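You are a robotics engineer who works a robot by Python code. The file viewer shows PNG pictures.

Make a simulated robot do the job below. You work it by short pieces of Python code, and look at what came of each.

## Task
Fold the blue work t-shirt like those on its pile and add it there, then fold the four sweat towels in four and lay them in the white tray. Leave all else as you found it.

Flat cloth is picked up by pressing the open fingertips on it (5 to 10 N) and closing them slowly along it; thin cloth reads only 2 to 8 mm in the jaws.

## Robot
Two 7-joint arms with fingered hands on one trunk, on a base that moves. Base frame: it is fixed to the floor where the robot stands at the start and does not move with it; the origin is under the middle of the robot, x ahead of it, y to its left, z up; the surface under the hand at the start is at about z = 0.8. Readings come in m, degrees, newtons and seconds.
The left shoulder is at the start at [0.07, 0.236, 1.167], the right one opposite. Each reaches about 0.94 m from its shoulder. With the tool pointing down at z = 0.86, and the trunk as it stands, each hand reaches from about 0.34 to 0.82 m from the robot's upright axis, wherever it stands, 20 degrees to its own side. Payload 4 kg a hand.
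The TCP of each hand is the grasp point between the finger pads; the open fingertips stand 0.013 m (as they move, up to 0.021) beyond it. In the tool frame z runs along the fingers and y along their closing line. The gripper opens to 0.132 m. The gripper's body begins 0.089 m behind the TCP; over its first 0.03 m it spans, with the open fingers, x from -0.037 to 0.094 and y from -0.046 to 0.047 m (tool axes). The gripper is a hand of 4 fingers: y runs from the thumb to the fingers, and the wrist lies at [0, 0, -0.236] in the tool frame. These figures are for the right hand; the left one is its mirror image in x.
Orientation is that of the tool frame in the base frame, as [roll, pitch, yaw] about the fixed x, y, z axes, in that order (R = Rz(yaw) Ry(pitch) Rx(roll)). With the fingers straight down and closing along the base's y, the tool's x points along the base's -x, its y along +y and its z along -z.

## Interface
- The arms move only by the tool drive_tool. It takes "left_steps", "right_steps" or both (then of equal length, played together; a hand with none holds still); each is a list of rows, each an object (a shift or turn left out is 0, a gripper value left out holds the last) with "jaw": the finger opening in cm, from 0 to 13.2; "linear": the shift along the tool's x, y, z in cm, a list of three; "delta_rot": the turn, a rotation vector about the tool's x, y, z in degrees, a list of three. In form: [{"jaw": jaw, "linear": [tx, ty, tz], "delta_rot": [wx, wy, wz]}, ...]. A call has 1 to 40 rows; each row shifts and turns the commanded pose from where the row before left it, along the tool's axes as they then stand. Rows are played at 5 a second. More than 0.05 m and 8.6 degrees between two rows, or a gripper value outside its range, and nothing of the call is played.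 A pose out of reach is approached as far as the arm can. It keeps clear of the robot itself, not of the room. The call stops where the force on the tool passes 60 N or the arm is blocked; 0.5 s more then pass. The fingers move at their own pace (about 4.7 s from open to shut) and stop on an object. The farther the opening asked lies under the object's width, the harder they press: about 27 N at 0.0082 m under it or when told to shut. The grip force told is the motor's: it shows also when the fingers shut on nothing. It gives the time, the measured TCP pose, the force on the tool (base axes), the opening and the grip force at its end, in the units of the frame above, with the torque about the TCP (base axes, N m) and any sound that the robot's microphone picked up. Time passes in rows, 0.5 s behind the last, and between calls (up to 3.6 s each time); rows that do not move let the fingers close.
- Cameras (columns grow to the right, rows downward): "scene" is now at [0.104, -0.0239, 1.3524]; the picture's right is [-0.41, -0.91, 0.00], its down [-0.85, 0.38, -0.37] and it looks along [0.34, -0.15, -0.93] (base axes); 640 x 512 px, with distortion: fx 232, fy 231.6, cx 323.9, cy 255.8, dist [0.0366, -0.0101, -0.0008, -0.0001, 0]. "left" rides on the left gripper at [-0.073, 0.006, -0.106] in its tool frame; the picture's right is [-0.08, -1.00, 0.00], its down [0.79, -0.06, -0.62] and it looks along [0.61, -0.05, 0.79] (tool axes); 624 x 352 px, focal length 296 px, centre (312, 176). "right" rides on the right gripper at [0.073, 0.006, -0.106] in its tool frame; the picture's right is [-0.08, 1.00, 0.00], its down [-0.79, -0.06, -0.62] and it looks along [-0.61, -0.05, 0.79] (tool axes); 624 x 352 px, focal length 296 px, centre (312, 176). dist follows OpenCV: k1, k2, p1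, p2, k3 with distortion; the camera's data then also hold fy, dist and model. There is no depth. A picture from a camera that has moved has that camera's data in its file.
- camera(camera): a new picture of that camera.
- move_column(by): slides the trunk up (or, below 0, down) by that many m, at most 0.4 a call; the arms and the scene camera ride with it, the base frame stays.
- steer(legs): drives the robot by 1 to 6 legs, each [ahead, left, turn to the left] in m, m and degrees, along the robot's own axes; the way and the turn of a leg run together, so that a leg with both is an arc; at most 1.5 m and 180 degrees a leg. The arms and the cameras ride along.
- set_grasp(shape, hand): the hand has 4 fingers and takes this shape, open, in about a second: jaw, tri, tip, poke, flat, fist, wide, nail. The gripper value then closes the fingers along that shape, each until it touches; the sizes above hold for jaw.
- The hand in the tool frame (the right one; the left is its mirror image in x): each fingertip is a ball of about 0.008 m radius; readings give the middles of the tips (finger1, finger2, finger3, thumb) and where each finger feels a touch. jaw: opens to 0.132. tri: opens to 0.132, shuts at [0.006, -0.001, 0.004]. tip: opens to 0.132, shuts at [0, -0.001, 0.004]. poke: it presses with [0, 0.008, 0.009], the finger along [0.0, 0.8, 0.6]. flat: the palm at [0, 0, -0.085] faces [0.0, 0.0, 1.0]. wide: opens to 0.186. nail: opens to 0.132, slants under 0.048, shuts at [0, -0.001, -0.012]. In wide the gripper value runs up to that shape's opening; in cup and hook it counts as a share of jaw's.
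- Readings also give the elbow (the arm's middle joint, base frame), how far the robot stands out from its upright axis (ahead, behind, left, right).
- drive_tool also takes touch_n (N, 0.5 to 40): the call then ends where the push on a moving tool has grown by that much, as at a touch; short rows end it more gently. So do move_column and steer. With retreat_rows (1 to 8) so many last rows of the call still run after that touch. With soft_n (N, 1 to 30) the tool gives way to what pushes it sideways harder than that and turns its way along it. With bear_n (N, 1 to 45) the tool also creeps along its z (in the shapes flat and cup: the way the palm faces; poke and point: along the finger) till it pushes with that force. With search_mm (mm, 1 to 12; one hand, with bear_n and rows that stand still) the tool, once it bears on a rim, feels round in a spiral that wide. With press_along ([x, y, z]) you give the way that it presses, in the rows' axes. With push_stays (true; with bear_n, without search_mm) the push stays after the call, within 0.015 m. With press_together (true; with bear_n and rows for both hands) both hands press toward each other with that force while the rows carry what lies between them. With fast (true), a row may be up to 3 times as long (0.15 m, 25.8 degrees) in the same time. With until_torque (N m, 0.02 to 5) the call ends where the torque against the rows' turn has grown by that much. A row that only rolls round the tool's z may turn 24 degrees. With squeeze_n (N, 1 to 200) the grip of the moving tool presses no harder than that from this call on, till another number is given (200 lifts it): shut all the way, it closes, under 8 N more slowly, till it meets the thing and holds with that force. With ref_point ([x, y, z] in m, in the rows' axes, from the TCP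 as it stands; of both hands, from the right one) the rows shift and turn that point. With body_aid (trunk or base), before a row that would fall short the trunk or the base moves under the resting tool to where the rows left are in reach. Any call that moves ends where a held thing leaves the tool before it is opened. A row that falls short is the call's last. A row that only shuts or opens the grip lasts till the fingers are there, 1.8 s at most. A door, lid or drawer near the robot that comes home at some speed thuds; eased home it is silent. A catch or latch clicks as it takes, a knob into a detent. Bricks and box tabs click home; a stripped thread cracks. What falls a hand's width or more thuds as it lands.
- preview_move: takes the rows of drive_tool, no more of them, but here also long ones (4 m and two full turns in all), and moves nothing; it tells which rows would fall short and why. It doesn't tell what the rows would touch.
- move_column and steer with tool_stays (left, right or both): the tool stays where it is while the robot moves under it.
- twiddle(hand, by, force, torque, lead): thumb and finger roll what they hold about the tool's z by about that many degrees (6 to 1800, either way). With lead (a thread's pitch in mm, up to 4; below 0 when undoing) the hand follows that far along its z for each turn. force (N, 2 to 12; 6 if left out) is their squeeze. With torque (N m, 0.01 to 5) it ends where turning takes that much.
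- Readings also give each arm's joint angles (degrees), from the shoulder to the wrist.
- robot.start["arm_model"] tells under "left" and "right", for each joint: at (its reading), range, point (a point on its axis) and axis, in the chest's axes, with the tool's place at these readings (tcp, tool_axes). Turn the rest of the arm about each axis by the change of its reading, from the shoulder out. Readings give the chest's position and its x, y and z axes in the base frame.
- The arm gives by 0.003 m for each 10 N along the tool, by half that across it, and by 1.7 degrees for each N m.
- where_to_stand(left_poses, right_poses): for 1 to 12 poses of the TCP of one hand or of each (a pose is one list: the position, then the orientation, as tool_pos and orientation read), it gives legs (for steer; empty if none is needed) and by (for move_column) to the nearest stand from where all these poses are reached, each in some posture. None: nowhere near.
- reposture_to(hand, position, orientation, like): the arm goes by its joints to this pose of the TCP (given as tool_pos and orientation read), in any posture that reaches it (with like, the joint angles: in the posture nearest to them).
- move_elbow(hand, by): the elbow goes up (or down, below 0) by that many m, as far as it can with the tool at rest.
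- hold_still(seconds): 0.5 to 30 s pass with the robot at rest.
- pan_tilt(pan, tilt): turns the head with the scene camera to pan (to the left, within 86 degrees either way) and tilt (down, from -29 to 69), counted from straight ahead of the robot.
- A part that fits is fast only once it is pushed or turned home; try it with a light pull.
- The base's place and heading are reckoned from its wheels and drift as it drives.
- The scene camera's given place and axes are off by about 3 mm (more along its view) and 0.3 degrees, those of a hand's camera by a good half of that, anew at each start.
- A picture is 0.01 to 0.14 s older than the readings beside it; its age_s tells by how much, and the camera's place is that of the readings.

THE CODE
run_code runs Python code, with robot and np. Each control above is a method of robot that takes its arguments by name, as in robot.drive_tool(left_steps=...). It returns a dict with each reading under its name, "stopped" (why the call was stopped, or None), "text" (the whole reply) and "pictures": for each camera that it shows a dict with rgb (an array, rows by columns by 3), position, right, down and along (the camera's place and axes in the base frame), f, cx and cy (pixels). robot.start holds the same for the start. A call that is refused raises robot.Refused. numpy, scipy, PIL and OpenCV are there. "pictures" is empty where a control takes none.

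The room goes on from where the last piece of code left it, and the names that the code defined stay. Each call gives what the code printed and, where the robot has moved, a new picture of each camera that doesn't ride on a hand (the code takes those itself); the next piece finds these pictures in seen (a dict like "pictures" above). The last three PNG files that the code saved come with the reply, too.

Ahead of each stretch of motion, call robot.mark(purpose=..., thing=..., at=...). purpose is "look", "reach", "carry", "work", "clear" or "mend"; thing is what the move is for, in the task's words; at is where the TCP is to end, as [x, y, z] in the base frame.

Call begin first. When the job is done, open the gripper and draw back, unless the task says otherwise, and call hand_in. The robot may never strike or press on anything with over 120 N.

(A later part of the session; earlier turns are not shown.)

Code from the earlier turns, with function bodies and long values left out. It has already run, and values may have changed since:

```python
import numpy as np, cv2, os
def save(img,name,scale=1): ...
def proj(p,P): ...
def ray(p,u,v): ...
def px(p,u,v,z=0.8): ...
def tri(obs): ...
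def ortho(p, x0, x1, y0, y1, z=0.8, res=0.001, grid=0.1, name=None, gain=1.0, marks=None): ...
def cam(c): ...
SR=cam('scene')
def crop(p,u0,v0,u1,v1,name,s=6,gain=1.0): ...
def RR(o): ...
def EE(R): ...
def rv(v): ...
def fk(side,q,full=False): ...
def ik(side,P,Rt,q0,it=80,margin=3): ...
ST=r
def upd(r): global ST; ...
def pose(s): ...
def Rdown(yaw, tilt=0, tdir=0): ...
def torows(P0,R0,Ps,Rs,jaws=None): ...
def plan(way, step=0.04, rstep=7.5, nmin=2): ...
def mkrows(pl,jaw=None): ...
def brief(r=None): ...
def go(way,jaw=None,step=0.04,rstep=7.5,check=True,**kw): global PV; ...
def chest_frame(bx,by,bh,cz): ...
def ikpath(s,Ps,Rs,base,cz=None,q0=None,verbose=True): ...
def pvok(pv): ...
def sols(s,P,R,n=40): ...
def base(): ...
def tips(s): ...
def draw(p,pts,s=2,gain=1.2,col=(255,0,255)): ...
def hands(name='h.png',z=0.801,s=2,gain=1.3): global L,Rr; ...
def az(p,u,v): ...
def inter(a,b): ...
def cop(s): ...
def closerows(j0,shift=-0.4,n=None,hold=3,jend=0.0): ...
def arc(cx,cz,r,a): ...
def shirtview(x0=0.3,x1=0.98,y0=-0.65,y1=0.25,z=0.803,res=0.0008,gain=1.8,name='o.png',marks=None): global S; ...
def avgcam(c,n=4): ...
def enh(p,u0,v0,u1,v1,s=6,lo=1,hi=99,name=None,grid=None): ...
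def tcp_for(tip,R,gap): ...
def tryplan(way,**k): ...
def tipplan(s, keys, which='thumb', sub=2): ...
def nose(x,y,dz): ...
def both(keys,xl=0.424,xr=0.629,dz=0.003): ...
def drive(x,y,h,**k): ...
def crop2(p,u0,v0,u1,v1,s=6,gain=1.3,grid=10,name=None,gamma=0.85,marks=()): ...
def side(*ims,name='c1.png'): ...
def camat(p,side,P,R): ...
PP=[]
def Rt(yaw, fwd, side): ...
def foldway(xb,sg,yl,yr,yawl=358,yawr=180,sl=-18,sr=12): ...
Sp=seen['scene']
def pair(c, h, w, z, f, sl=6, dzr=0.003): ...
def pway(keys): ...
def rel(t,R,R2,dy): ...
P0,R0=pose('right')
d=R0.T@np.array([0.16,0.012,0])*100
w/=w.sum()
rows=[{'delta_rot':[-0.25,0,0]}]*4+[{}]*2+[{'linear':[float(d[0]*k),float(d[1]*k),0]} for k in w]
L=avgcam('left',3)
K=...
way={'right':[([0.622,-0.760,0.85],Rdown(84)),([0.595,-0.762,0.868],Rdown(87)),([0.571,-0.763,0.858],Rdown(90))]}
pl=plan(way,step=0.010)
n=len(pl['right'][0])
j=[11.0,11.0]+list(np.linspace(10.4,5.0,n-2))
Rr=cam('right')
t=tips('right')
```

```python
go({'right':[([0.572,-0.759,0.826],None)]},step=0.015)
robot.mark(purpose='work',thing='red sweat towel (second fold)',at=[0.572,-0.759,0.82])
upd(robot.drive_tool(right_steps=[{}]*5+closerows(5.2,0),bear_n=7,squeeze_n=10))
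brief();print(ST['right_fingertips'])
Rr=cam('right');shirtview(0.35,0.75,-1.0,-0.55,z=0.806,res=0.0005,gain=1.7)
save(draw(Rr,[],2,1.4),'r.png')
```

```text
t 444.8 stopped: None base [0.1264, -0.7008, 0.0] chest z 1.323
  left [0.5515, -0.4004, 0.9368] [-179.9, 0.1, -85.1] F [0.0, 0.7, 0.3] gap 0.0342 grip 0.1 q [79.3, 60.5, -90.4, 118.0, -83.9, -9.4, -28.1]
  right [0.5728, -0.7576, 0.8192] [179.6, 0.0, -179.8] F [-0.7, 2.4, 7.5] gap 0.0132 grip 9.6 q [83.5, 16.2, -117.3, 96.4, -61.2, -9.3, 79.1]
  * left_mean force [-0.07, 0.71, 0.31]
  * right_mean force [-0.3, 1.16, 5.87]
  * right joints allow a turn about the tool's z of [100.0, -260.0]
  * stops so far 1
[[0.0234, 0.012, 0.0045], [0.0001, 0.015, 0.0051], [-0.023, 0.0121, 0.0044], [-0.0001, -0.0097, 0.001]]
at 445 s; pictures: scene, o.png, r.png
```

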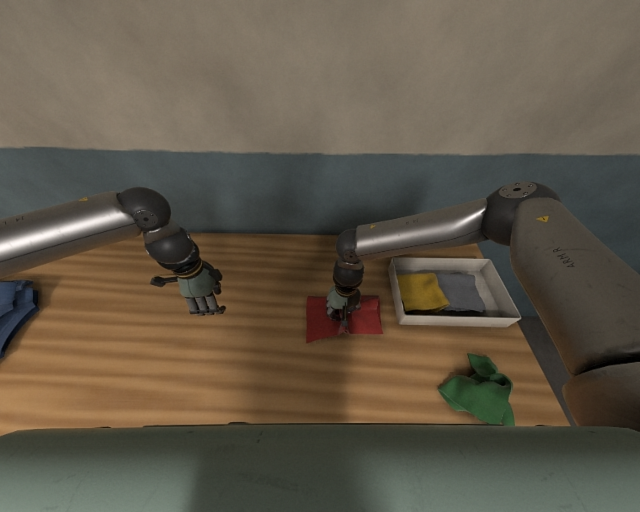

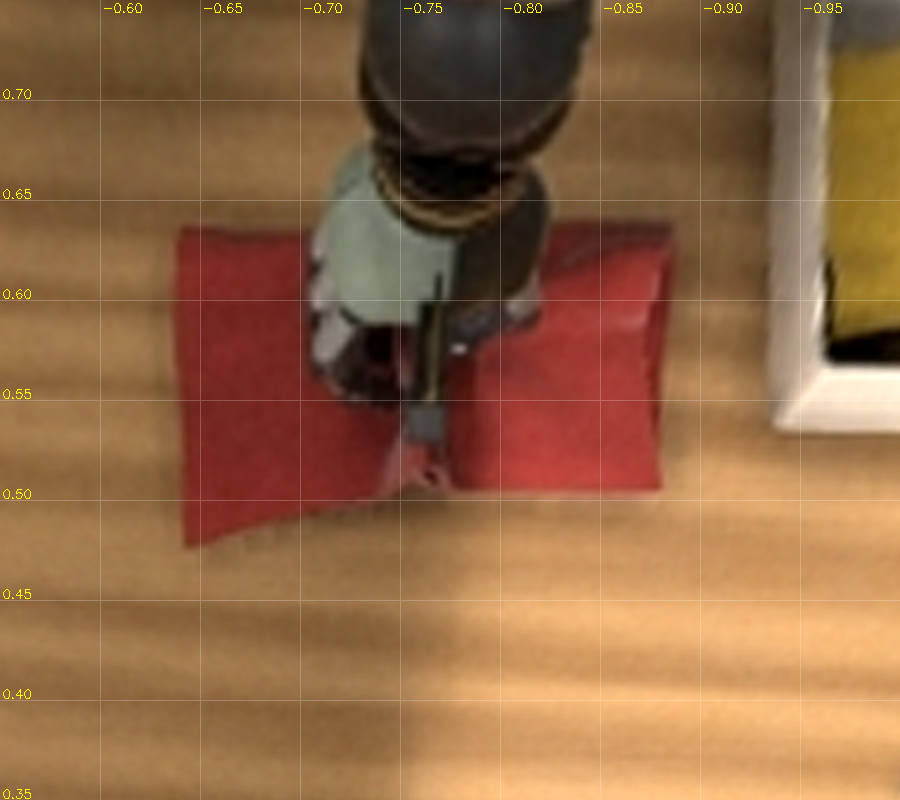

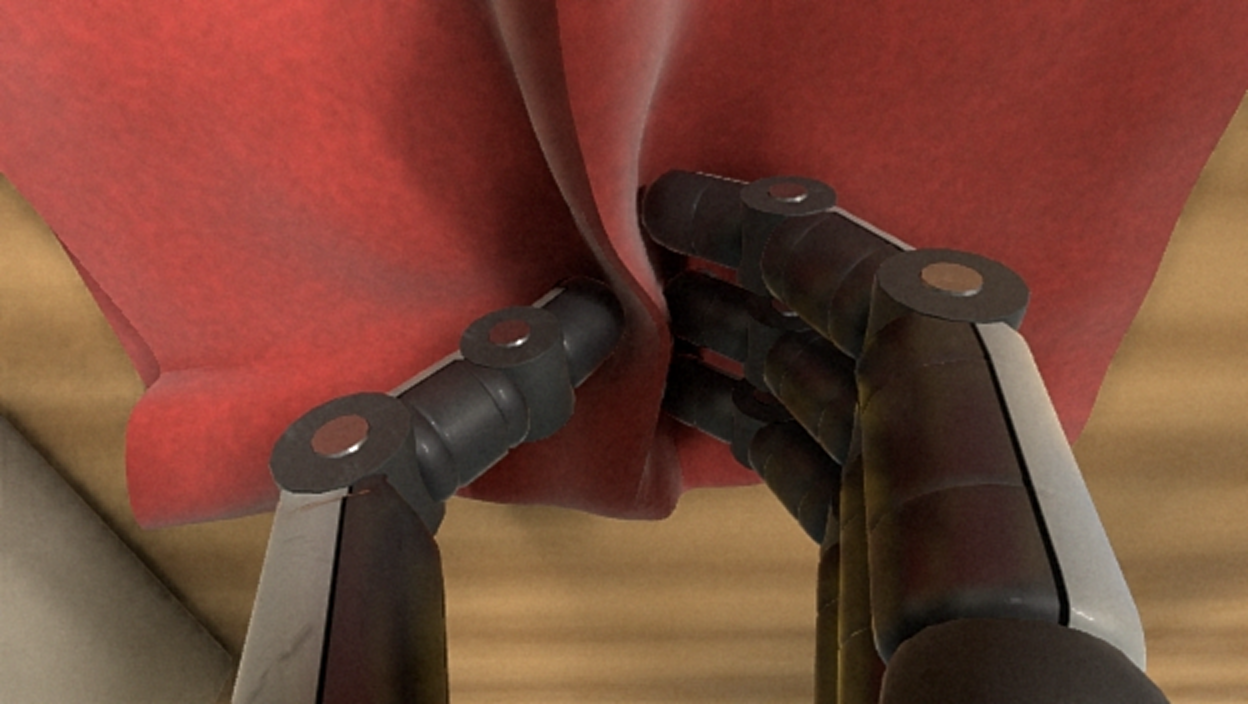

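```python
robot.mark(purpose='carry',thing='red sweat towel to the white tray',at=[0.648,-1.145,0.868])
go({'right':[([0.573,-0.758,0.875],None),([0.585,-0.77,0.95],None),([0.61,-0.83,1.015],None)]},step=0.022)
brief();print(ST['right_fingertips'])
S=cam('scene');hands(z=None)
crop2(S,330,220,440,335,s=8,gain=1.6,name='c.png',gamma=1.0,grid=20);
```

```text
t 447.7 stopped: None base [0.1264, -0.7008, 0.0] chest z 1.3237
  left [0.5518, -0.4008, 0.9368] [-179.9, 0.2, -85.1] F [-0.1, 0.8, 0.3] gap 0.0342 grip 0.1 q [79.2, 60.5, -90.4, 118.0, -83.8, -9.5, -28.1]
  right [0.6095, -0.8309, 1.013] [179.7, -0.1, -179.8] F [0.0, -0.4, -0.5] gap 0.0076 grip 9.5 q [109.8, 29.2, -115.7, 110.1, -69.1, 10.9, 78.8]
  * right joints allow a turn about the tool's z of [90.0, -260.0]
  * stops so far 1
[[0.0229, 0.0098, 0.0039], [-0.0004, 0.0149, 0.006], [-0.0228, 0.0085, 0.0021], [-0.0003, -0.009, 0.0027]]
at 448 s; pictures: scene, h.png, c.png
```

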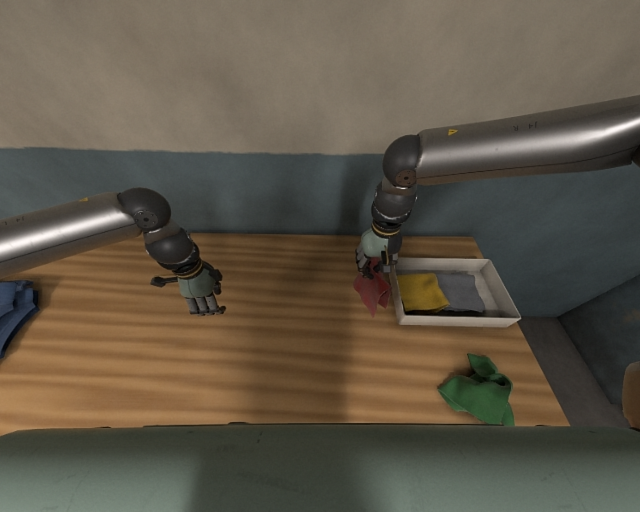

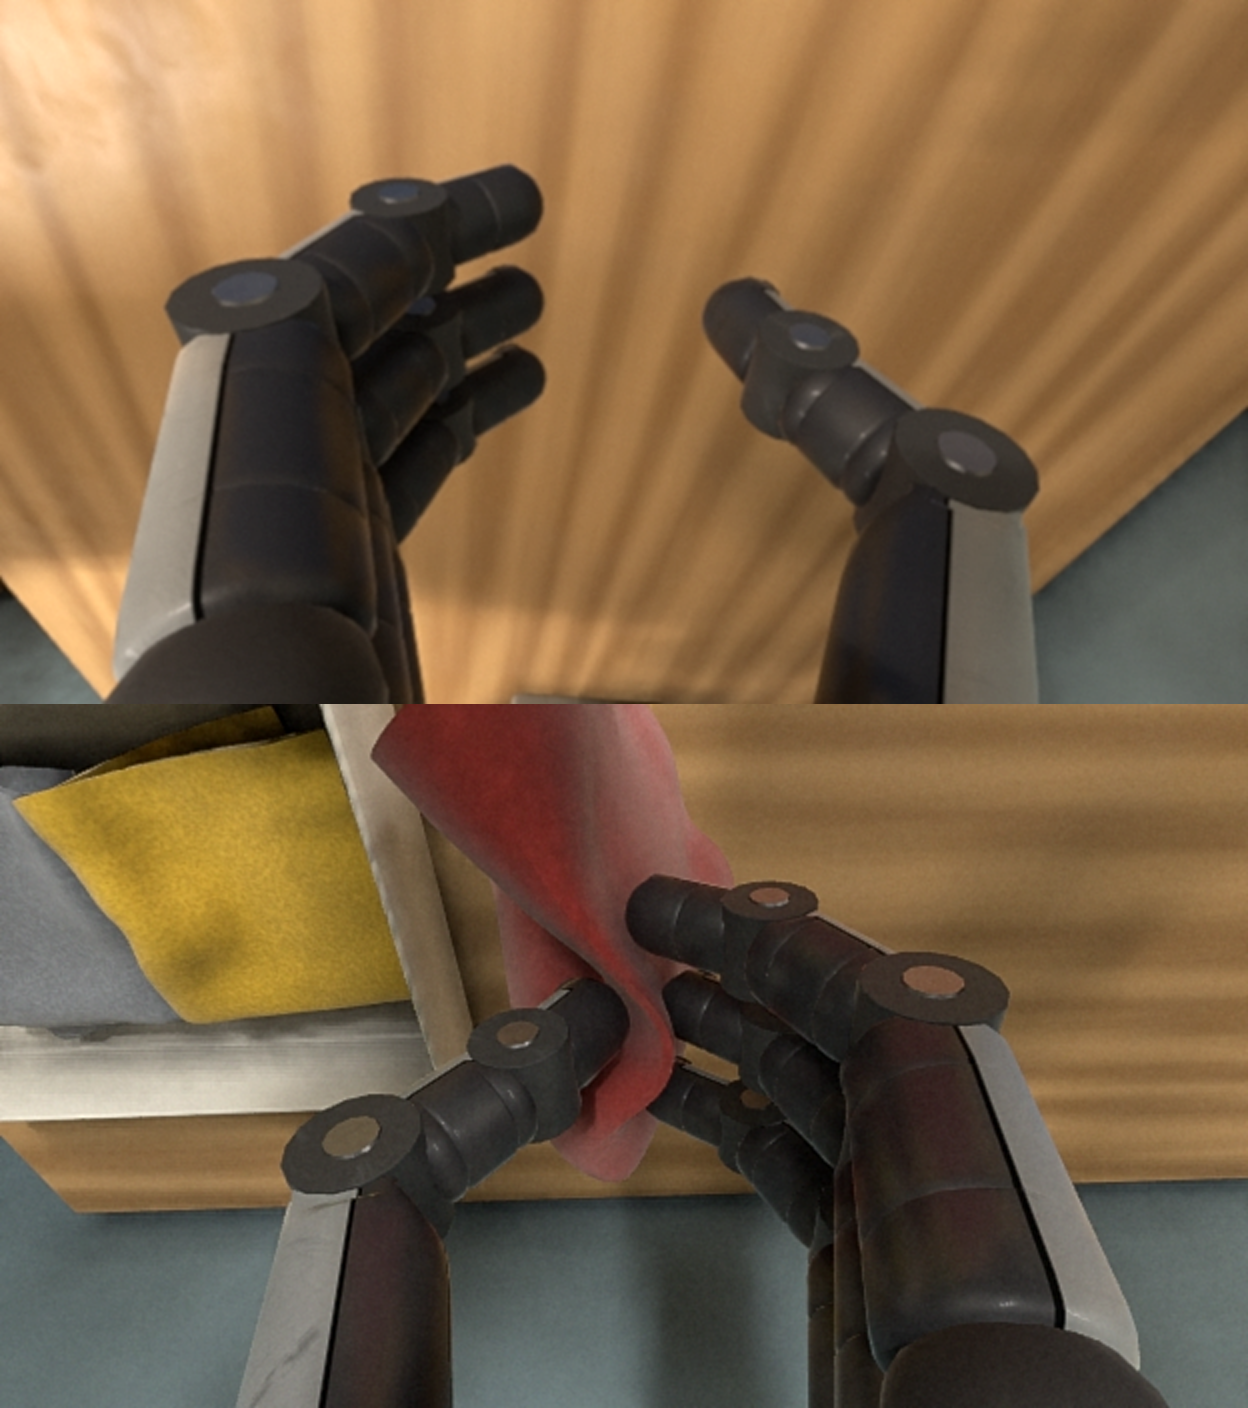

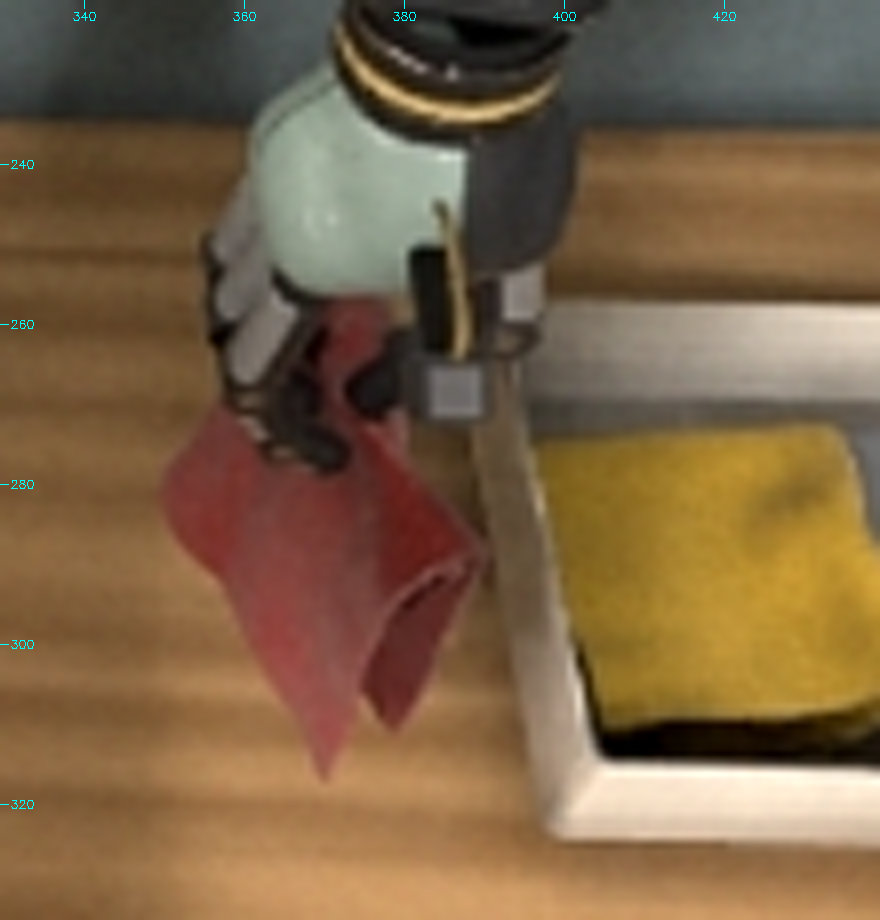

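```python
K=[(-0.868,0.972,0),(-0.905,0.948,6),(-0.957,0.928,15),(-1.01,0.905,27),(-1.05,0.884,36),(-1.072,0.872,42)]
go({'right':[([0.650 if i else 0.64,y,z],Rt(90,0,t)) for i,(y,z,t) in enumerate(K)]},step=0.02,rstep=5)
brief()
S=cam('scene');Rr=cam('right')
crop2(S,360,220,520,335,s=6,gain=1.4,name='c.png',gamma=1.0,grid=20);save(draw(Rr,[],2,1.3),'r.png')
```

```text
t 453.5 stopped: None base [0.1265, -0.7008, 0.0] chest z 1.3233
  left [0.5517, -0.4009, 0.9369] [-179.9, 0.2, -85.1] F [-0.1, 0.6, 0.1] gap 0.0342 grip 0.1 q [79.3, 60.5, -90.4, 118.0, -83.9, -9.5, -28.1]
  right [0.6495, -1.0727, 0.8721] [138.0, -0.1, -179.9] F [0.3, 0.7, 0.0] gap 0.0068 grip 9.8 q [84.3, 58.1, -124.1, 67.6, -37.3, 51.1, 22.4]
  * right joints allow a turn about the tool's z of [180.0, -210.0]
  * stops so far 1
at 454 s; pictures: scene, c.png, r.png
```

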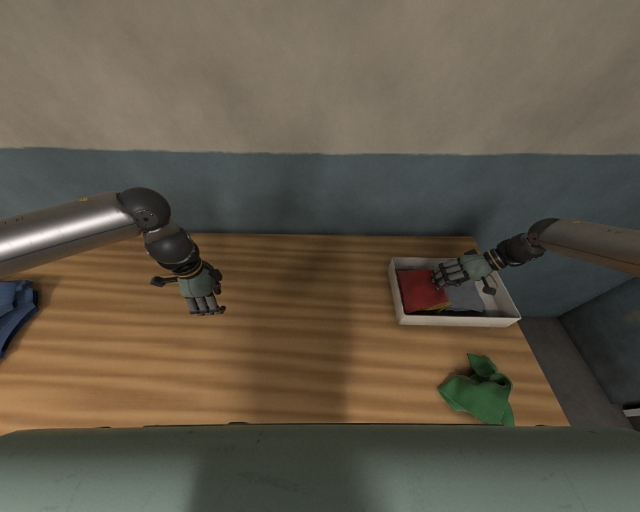

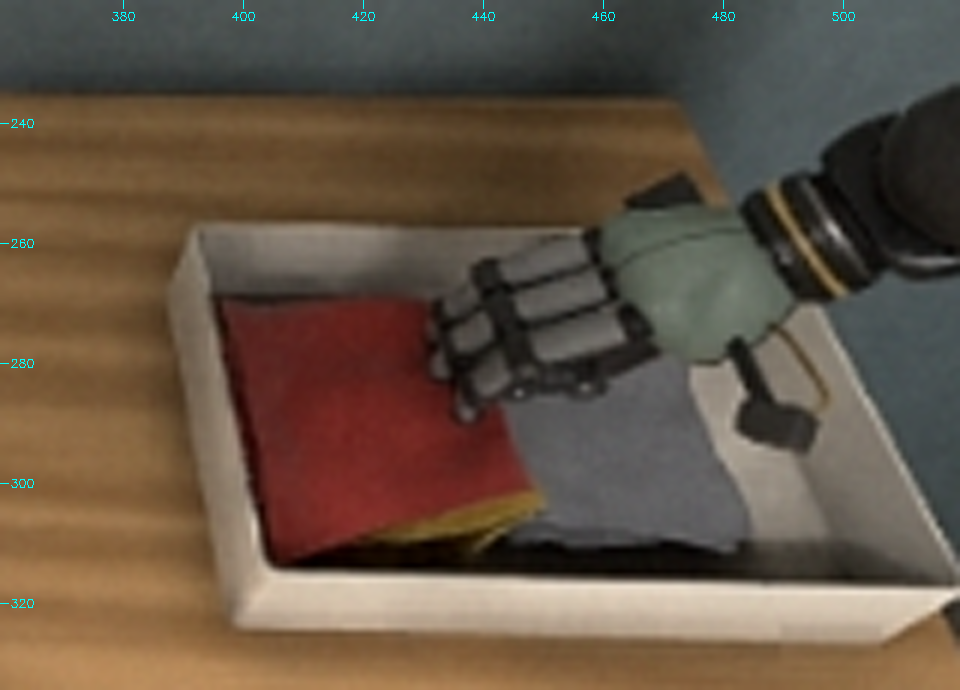

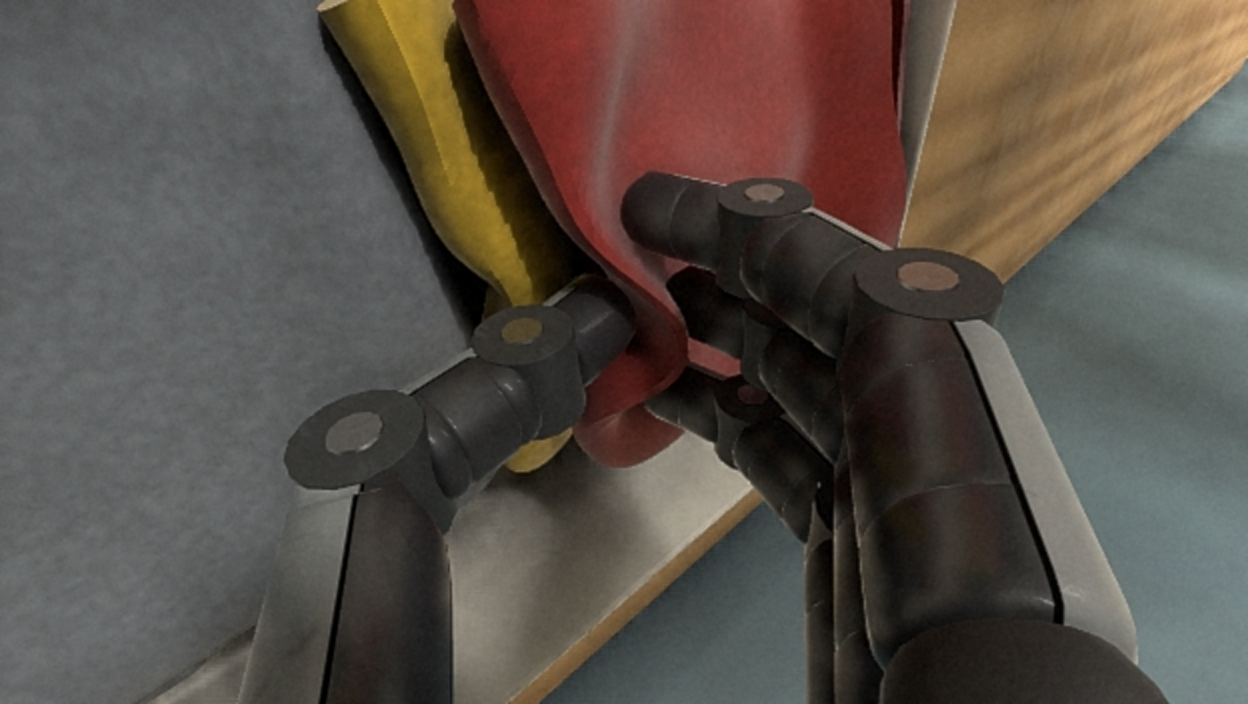

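```python
go({'right':[([0.649,-1.082,0.870],None)]},step=0.008)
t=tips('right')[3];Rq=pose('right')[1];print(t)
rr=tipplan('right',[(t+[0,-0.002,0.001],2.0,Rq),(t+[0,-0.012,0.002],3.4,Rq),(t+[0,-0.04,0.008],4.0,Rq),(t+[-0.02,-0.05,0.07],4.0,Rt(90,0,26))],'thumb',sub=3)
robot.mark(purpose='clear',thing='red sweat towel',at=[0.63,-1.11,0.95])
pv=robot.preview_move(right_steps=rr);print(pv['text'].split('\n')[0]);assert pvok(pv)
upd(robot.drive_tool(right_steps=rr))
brief()
S=avgcam('scene',4);Rr=cam('right')
crop2(S,360,220,520,335,s=6,gain=1.4,name='c.png',gamma=1.0,grid=20);save(draw(Rr,[],2,1.3),'r.png')
crop2(S,430,345,530,430,s=10,gain=1.5,name='c2.png',gamma=1.0,grid=10);
```

```text
[ 0.6486887  -1.08821568  0.86372798]
every row is in reach
t 457.4 stopped: None base [0.1264, -0.7008, 0.0] chest z 1.3239
  left [0.5516, -0.4008, 0.9368] [-179.9, 0.2, -85.1] F [-0.2, 0.7, 0.2] gap 0.0342 grip 0.0 q [79.2, 60.5, -90.5, 117.9, -83.8, -9.5, -28.2]
  right [0.6287, -1.113, 0.9502] [154.1, 0.3, -179.9] F [-0.1, 0.3, 0.5] gap 0.0392 grip 0.0 q [100.1, 67.6, -120.6, 83.7, -60.8, 30.8, 18.7]
  * right joints allow a turn about the tool's z of [160.0, -200.0]
  * stops so far 1
at 457 s; pictures: scene, c.png, r.png, c2.png
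```

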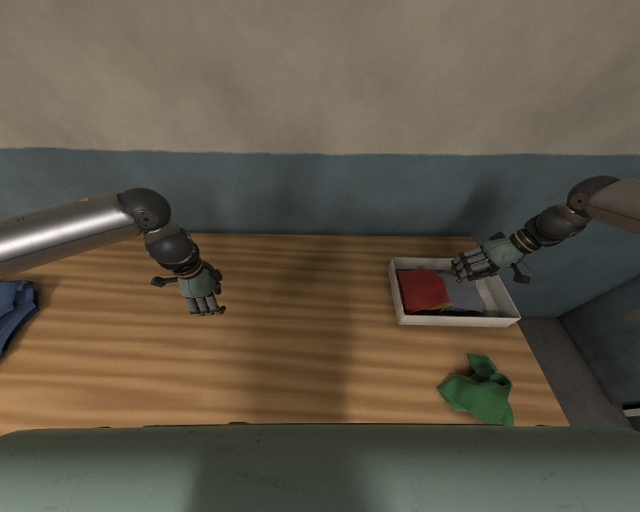

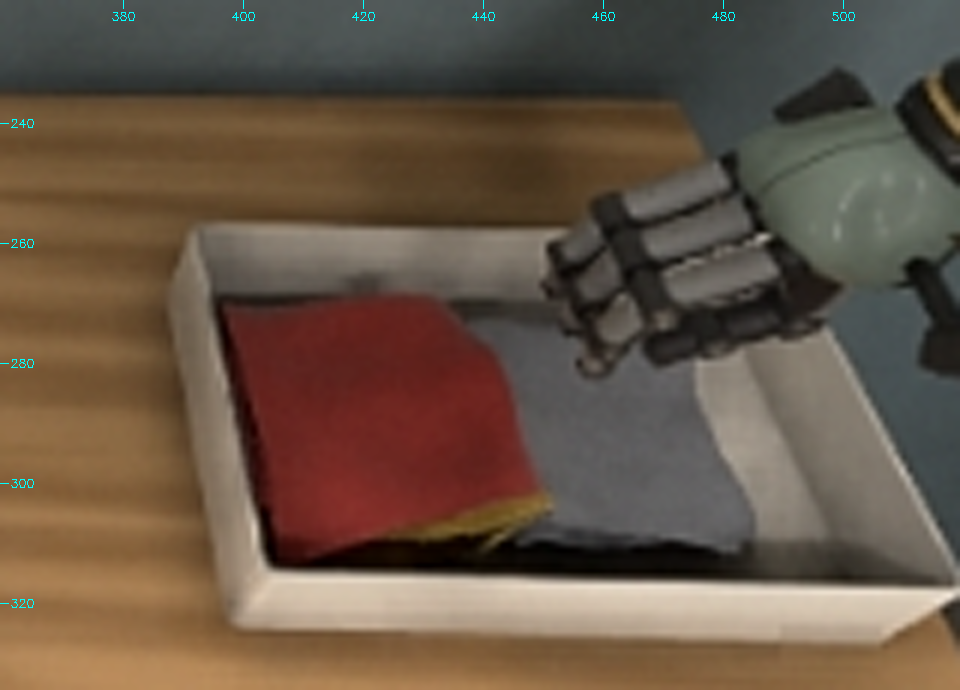

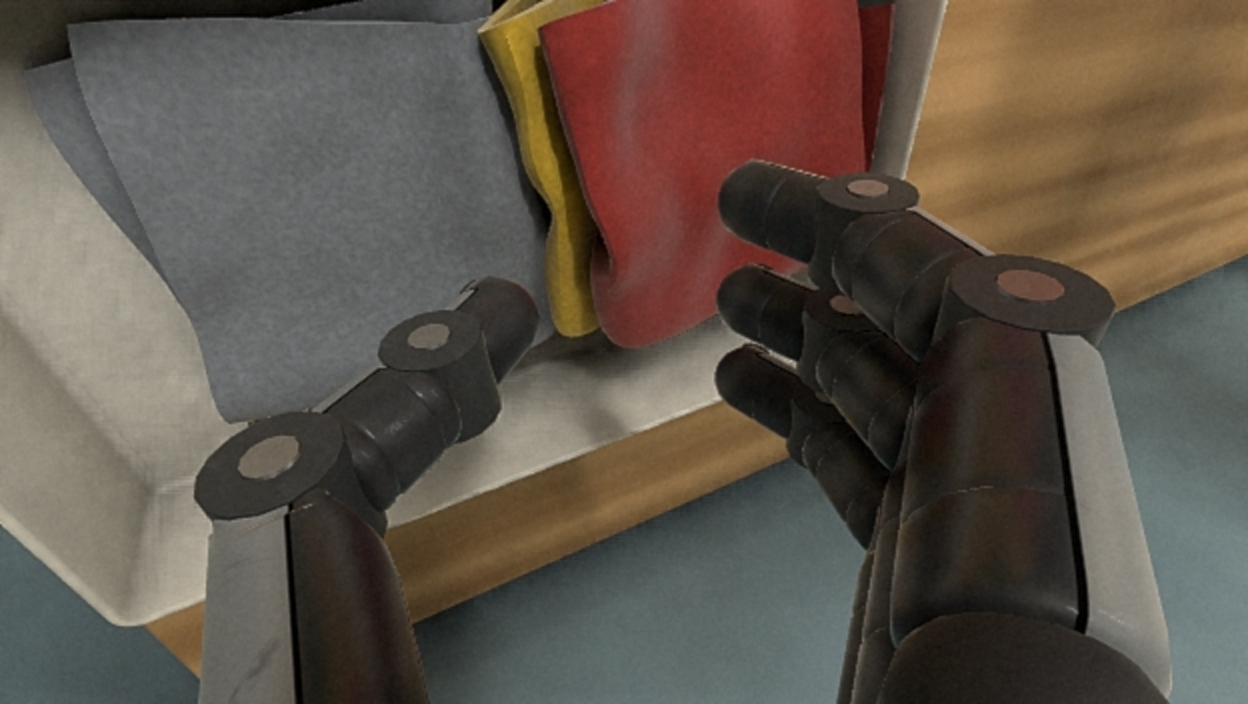

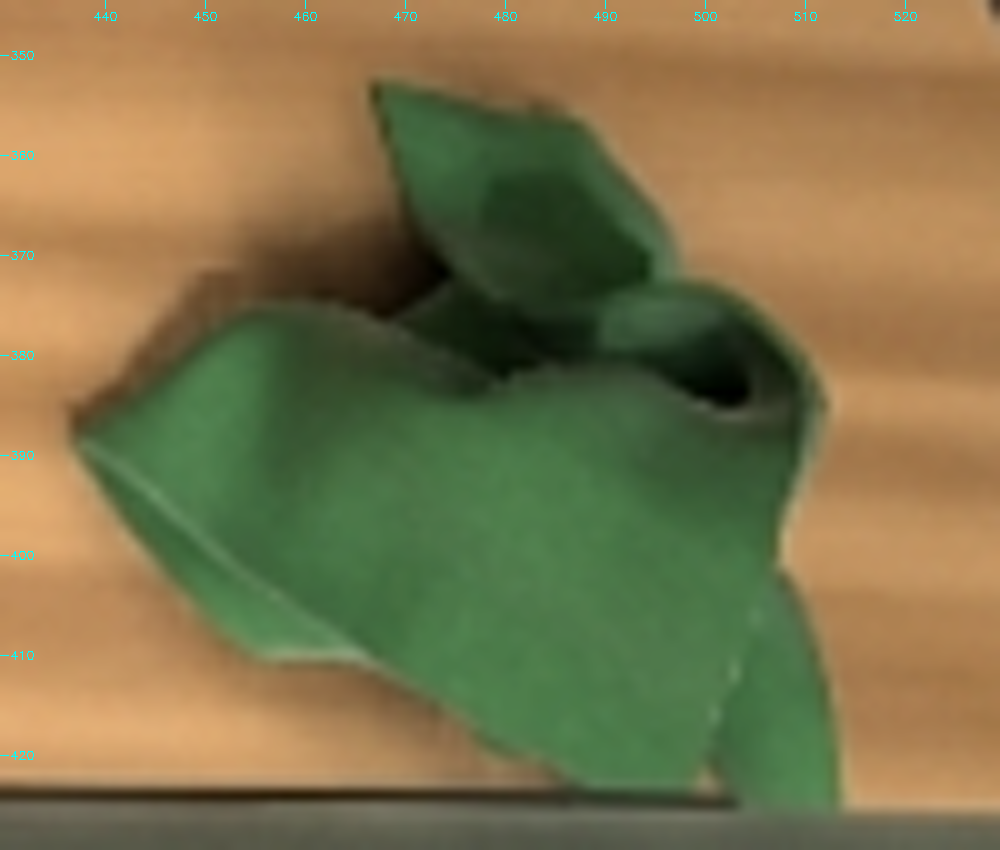

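```python
o1=ortho(Sp,0.22,0.52,-1.26,-0.96,z=0.815,res=0.0004,grid=0.05,gain=1.5)
o2=ortho(S,0.22,0.52,-1.26,-0.96,z=0.815,res=0.0004,grid=0.05,gain=1.5)
save(np.hstack([o1,o2]),'o.png')
crop2(SR,380,160,460,220,s=10,gain=1.5,name='c2.png',gamma=1.0,grid=10)
crop2(PP[0][0],555,340,640,425,s=10,gain=1.5,name='c.png',gamma=1.0,grid=10);
```

```text
at 457 s; pictures: o.png, c2.png, c.png
```

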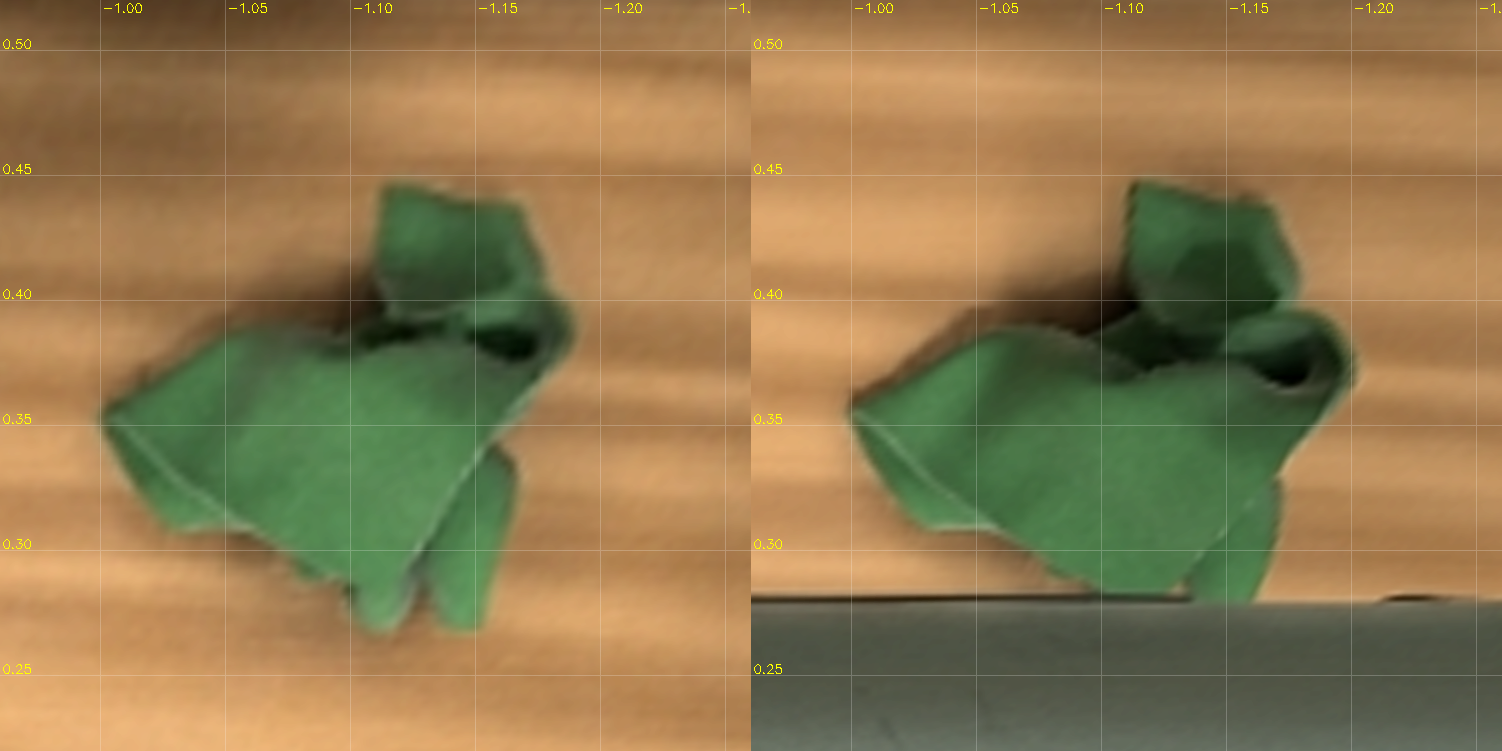

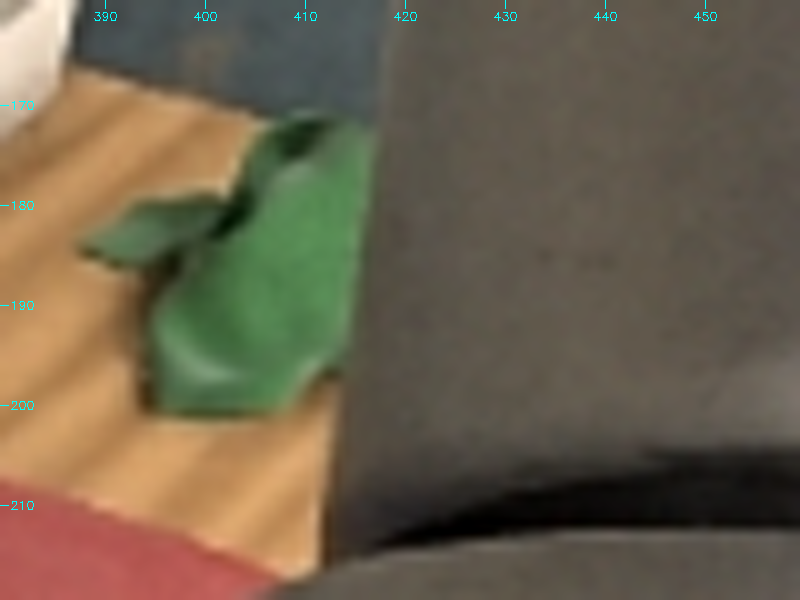

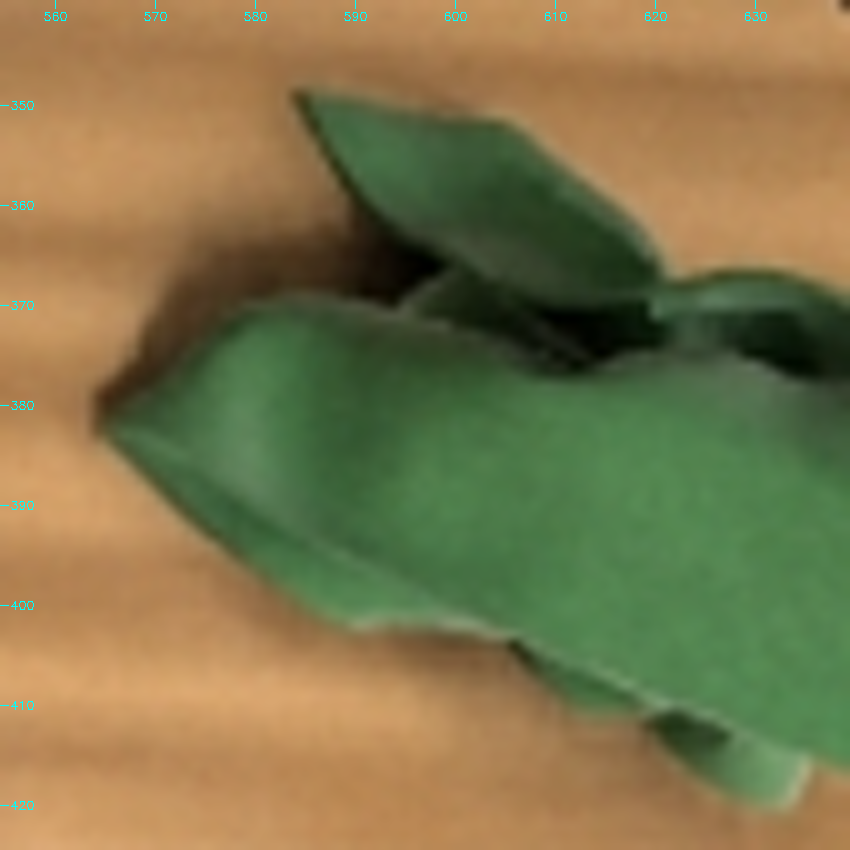

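```python
robot.mark(purpose='reach',thing='green sweat towel corner',at=[0.435,-1.125,0.82])
way={'right':[([0.53,-1.12,0.96],Rdown(155,12,90)),([0.445,-1.122,0.905],Rdown(220))]}
if tryplan(way,rstep=8): go(way,jaw=3.8,rstep=8)
brief()
Rr=cam('right');t=tips('right');t[:,2]=0.803
ortho(Rr,0.3,0.52,-1.24,-1.0,z=0.805,res=0.0003,grid=0.02,name='o2.png',gain=1.3,marks=t);save(draw(Rr,t,2,1.4),'r.png')
```

```text
18 every row is in reach
t 461.5 stopped: None base [0.1265, -0.7008, 0.0] chest z 1.3239
  left [0.552, -0.4009, 0.9367] [-179.9, 0.2, -85.1] F [-0.3, 0.6, 0.1] gap 0.0342 grip 0.0 q [79.2, 60.4, -90.5, 117.8, -83.8, -9.5, -28.2]
  right [0.4452, -1.1216, 0.9051] [179.8, 0.3, -50.1] F [-0.2, 0.1, 0.3] gap 0.0378 grip 0.1 q [101.8, 88.1, -124.4, 125.6, -71.2, -12.4, -94.7]
  * right joints allow a turn about the tool's z of [260.0, -70.0]
  * stops so far 1
at 461 s; pictures: scene, o2.png, r.png
```

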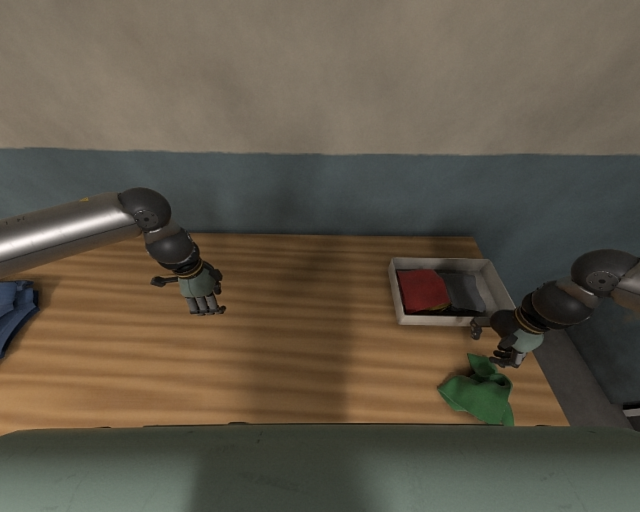

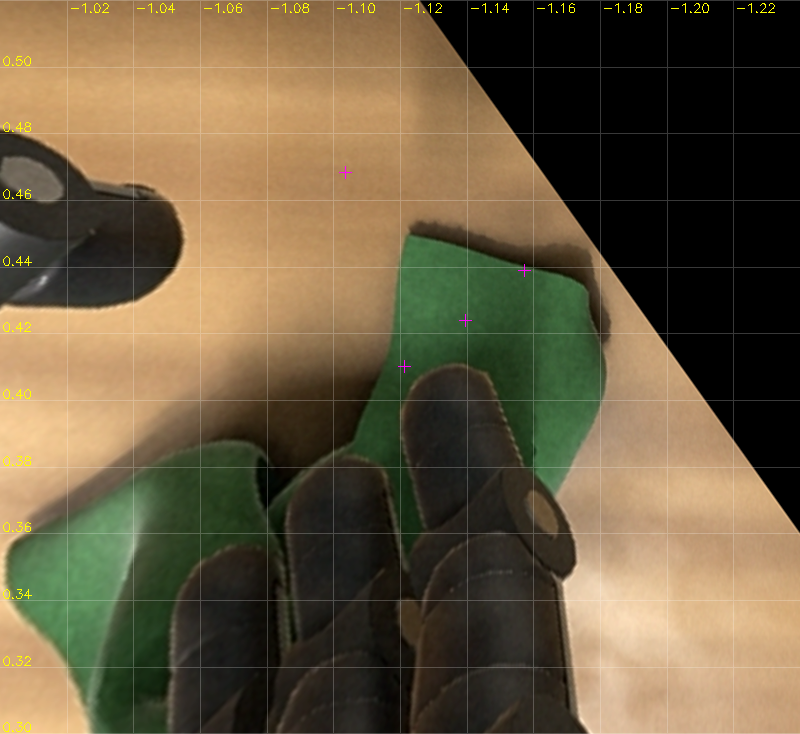

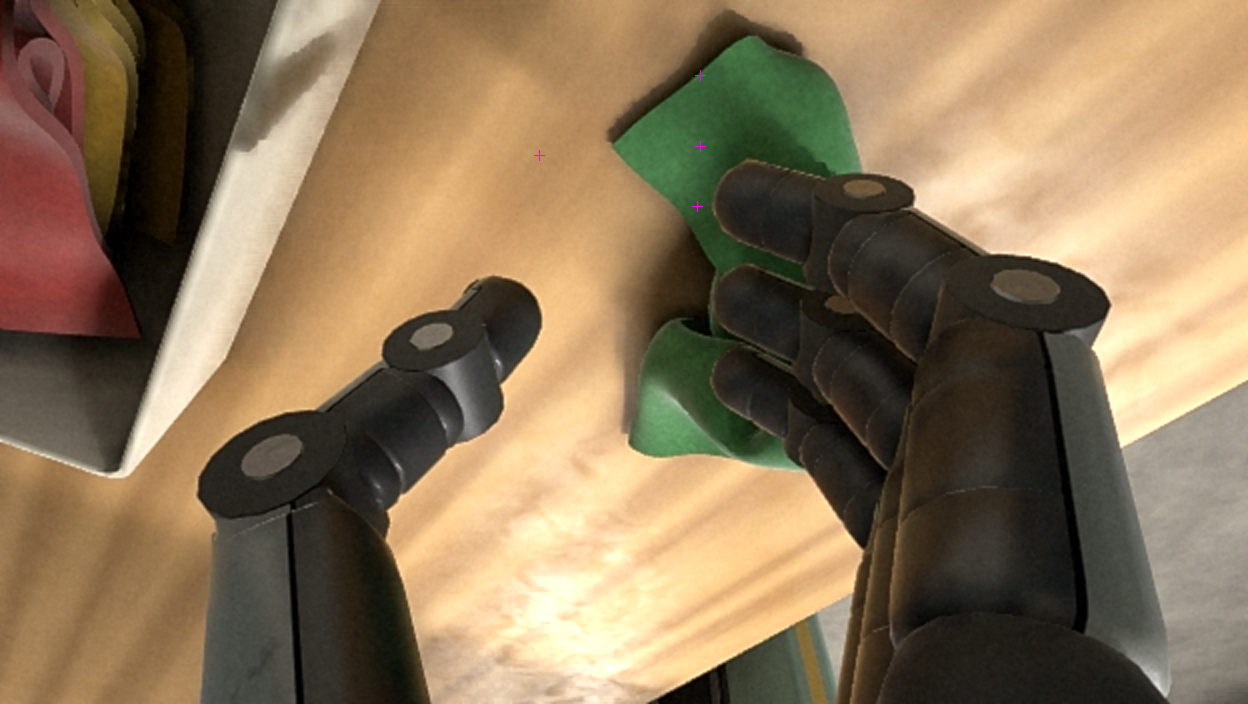

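```python
go({'right':[([0.4395,-1.131,0.86],None),([0.4385,-1.1317,0.823],None)]},step=0.02)
print(ST['right_force'],tips('right'))
Rr=cam('right');save(draw(Rr,[],2,1.5),'r.png')
```

```text
[0.0, -0.6, 0.6] [[ 0.4325186  -1.16711818  0.81796275]
 [ 0.41755972 -1.14938427  0.81794426]
 [ 0.4037673  -1.13132814  0.81821826]
 [ 0.46179308 -1.11357532  0.81854318]]
at 463 s; pictures: scene, r.png
```

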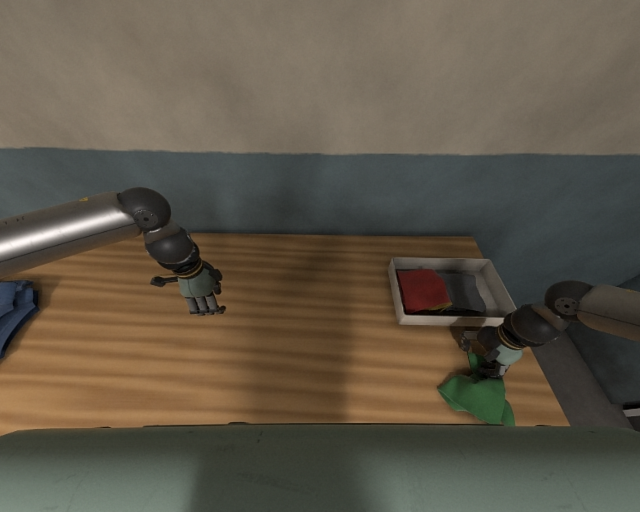

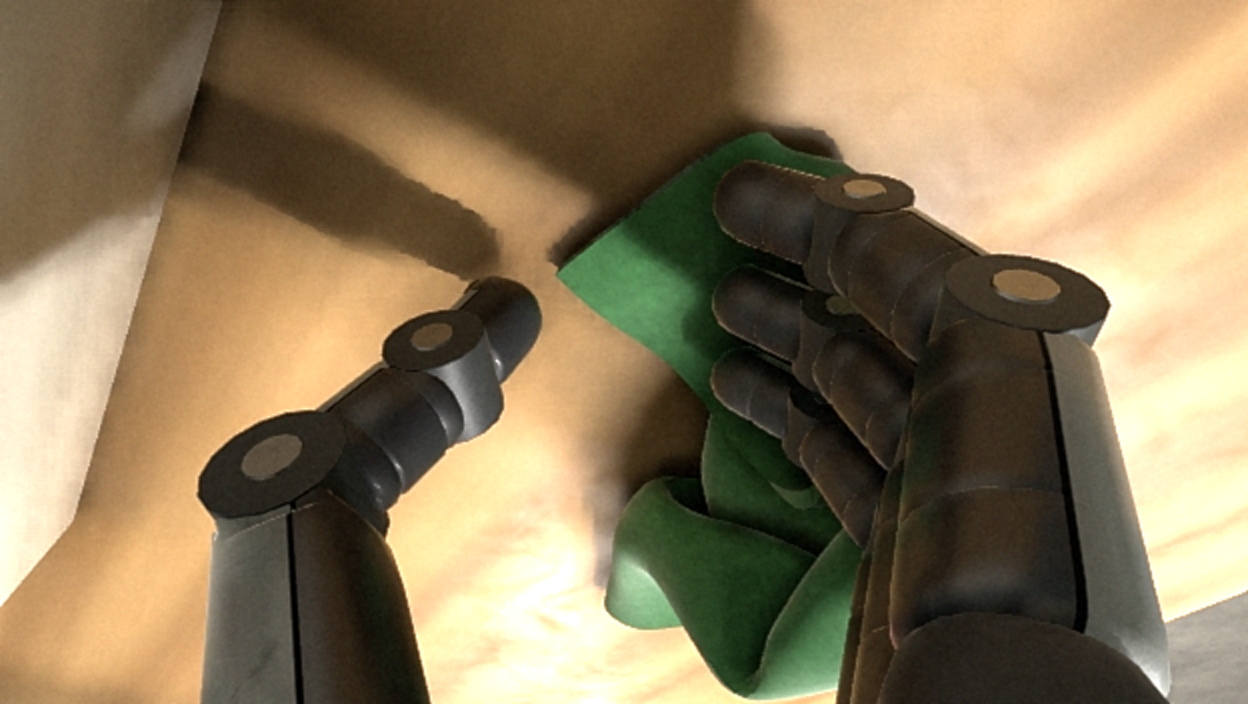

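```python
upd(robot.drive_tool(right_steps=[{'delta_rot':[-0.8,0,0]}]*4+[{}]*2,bear_n=6))
brief();print(tips('right'));print({k:v for k,v in ST.items() if 'touch' in k or 'feel' in k})
Rr=cam('right');save(draw(Rr,[],2,1.5),'r.png')
```

```text
t 464.7 stopped: None base [0.1265, -0.7008, 0.0] chest z 1.3234
  left [0.5517, -0.4008, 0.9367] [-179.9, 0.2, -85.1] F [-0.2, 0.7, 0.1] gap 0.0342 grip 0.0 q [79.2, 60.4, -90.4, 117.9, -83.9, -9.5, -28.2]
  right [0.4385, -1.1315, 0.819] [176.7, 0.0, -50.2] F [0.5, 0.2, 3.2] gap 0.0376 grip 0.1 q [83.8, 79.8, -123.2, 115.6, -57.4, -17.4, -98.2]
  * left_mean force [-0.15, 0.63, 0.28]
  * right_mean force [0.44, 0.13, 2.57]
  * right joints allow a turn about the tool's z of [270.0, -70.0]
  * stops so far 1
[[ 0.43210509 -1.16715539  0.81569114]
 [ 0.41717342 -1.1493988   0.81559706]
 [ 0.40341878 -1.13131234  0.81573916]
 [ 0.46143217 -1.11369524  0.81322017]]
{}
at 465 s; pictures: scene, r.png
```

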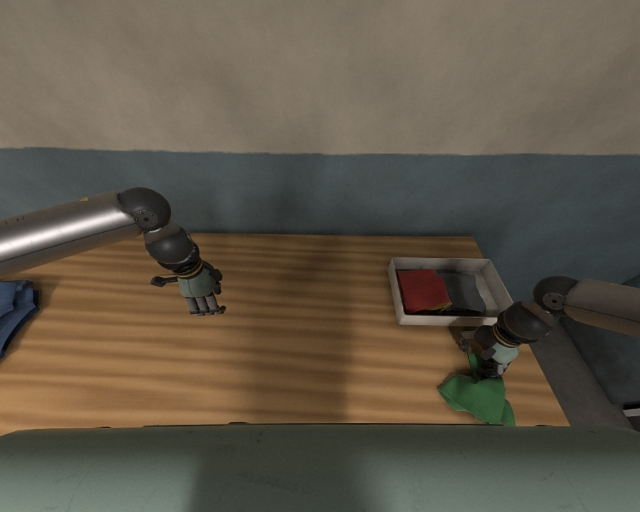

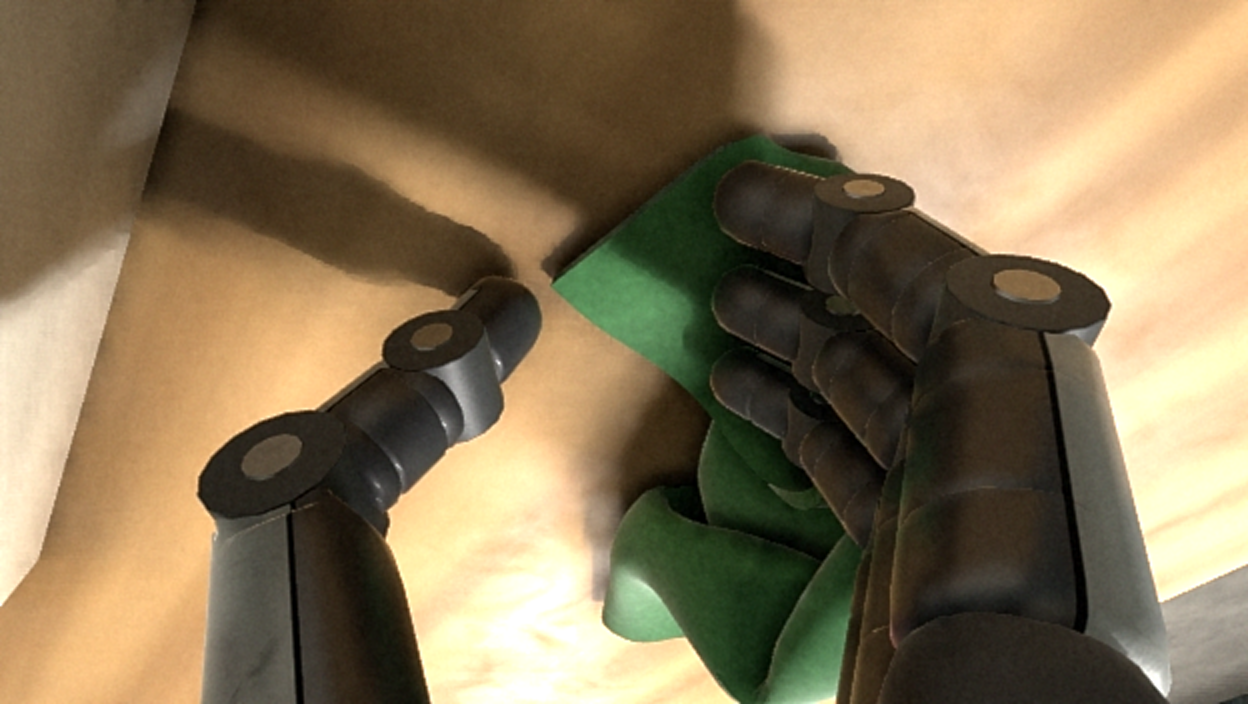

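```python
robot.mark(purpose='reach',thing='green sweat towel corner',at=[0.428,-1.14,0.818])
upd(robot.drive_tool(right_steps=[{'delta_rot':[-1.0,0,0]}]*3+[{}]+closerows(3.8,0.36),bear_n=6,squeeze_n=10))
brief();print(ST['right_fingertips'])
Rr=cam('right');save(draw(Rr,[],2,1.7),'r.png')
```

```text
t 468.3 stopped: None base [0.1265, -0.7008, 0.0] chest z 1.3231
  left [0.5518, -0.4008, 0.9367] [-179.9, 0.2, -85.1] F [-0.1, 0.6, 0.2] gap 0.0342 grip 0.0 q [79.2, 60.4, -90.4, 117.8, -83.9, -9.4, -28.2]
  right [0.4279, -1.1408, 0.8165] [173.6, 0.2, -50.2] F [-0.3, 0.1, 5.4] gap 0.009 grip 9.9 q [83.4, 78.8, -123.2, 114.6, -60.0, -17.4, -97.2]
  * left_mean force [-0.22, 0.65, 0.21]
  * right_mean force [-0.51, -0.43, 6.05]
  * right joints allow a turn about the tool's z of [270.0, -70.0]
  * stops so far 1
[[0.0225, 0.0103, 0.0033], [-0.0002, 0.0125, 0.0053], [-0.0223, 0.0083, 0.0029], [0.0005, -0.0098, 0.0008]]
at 468 s; pictures: scene, r.png
```

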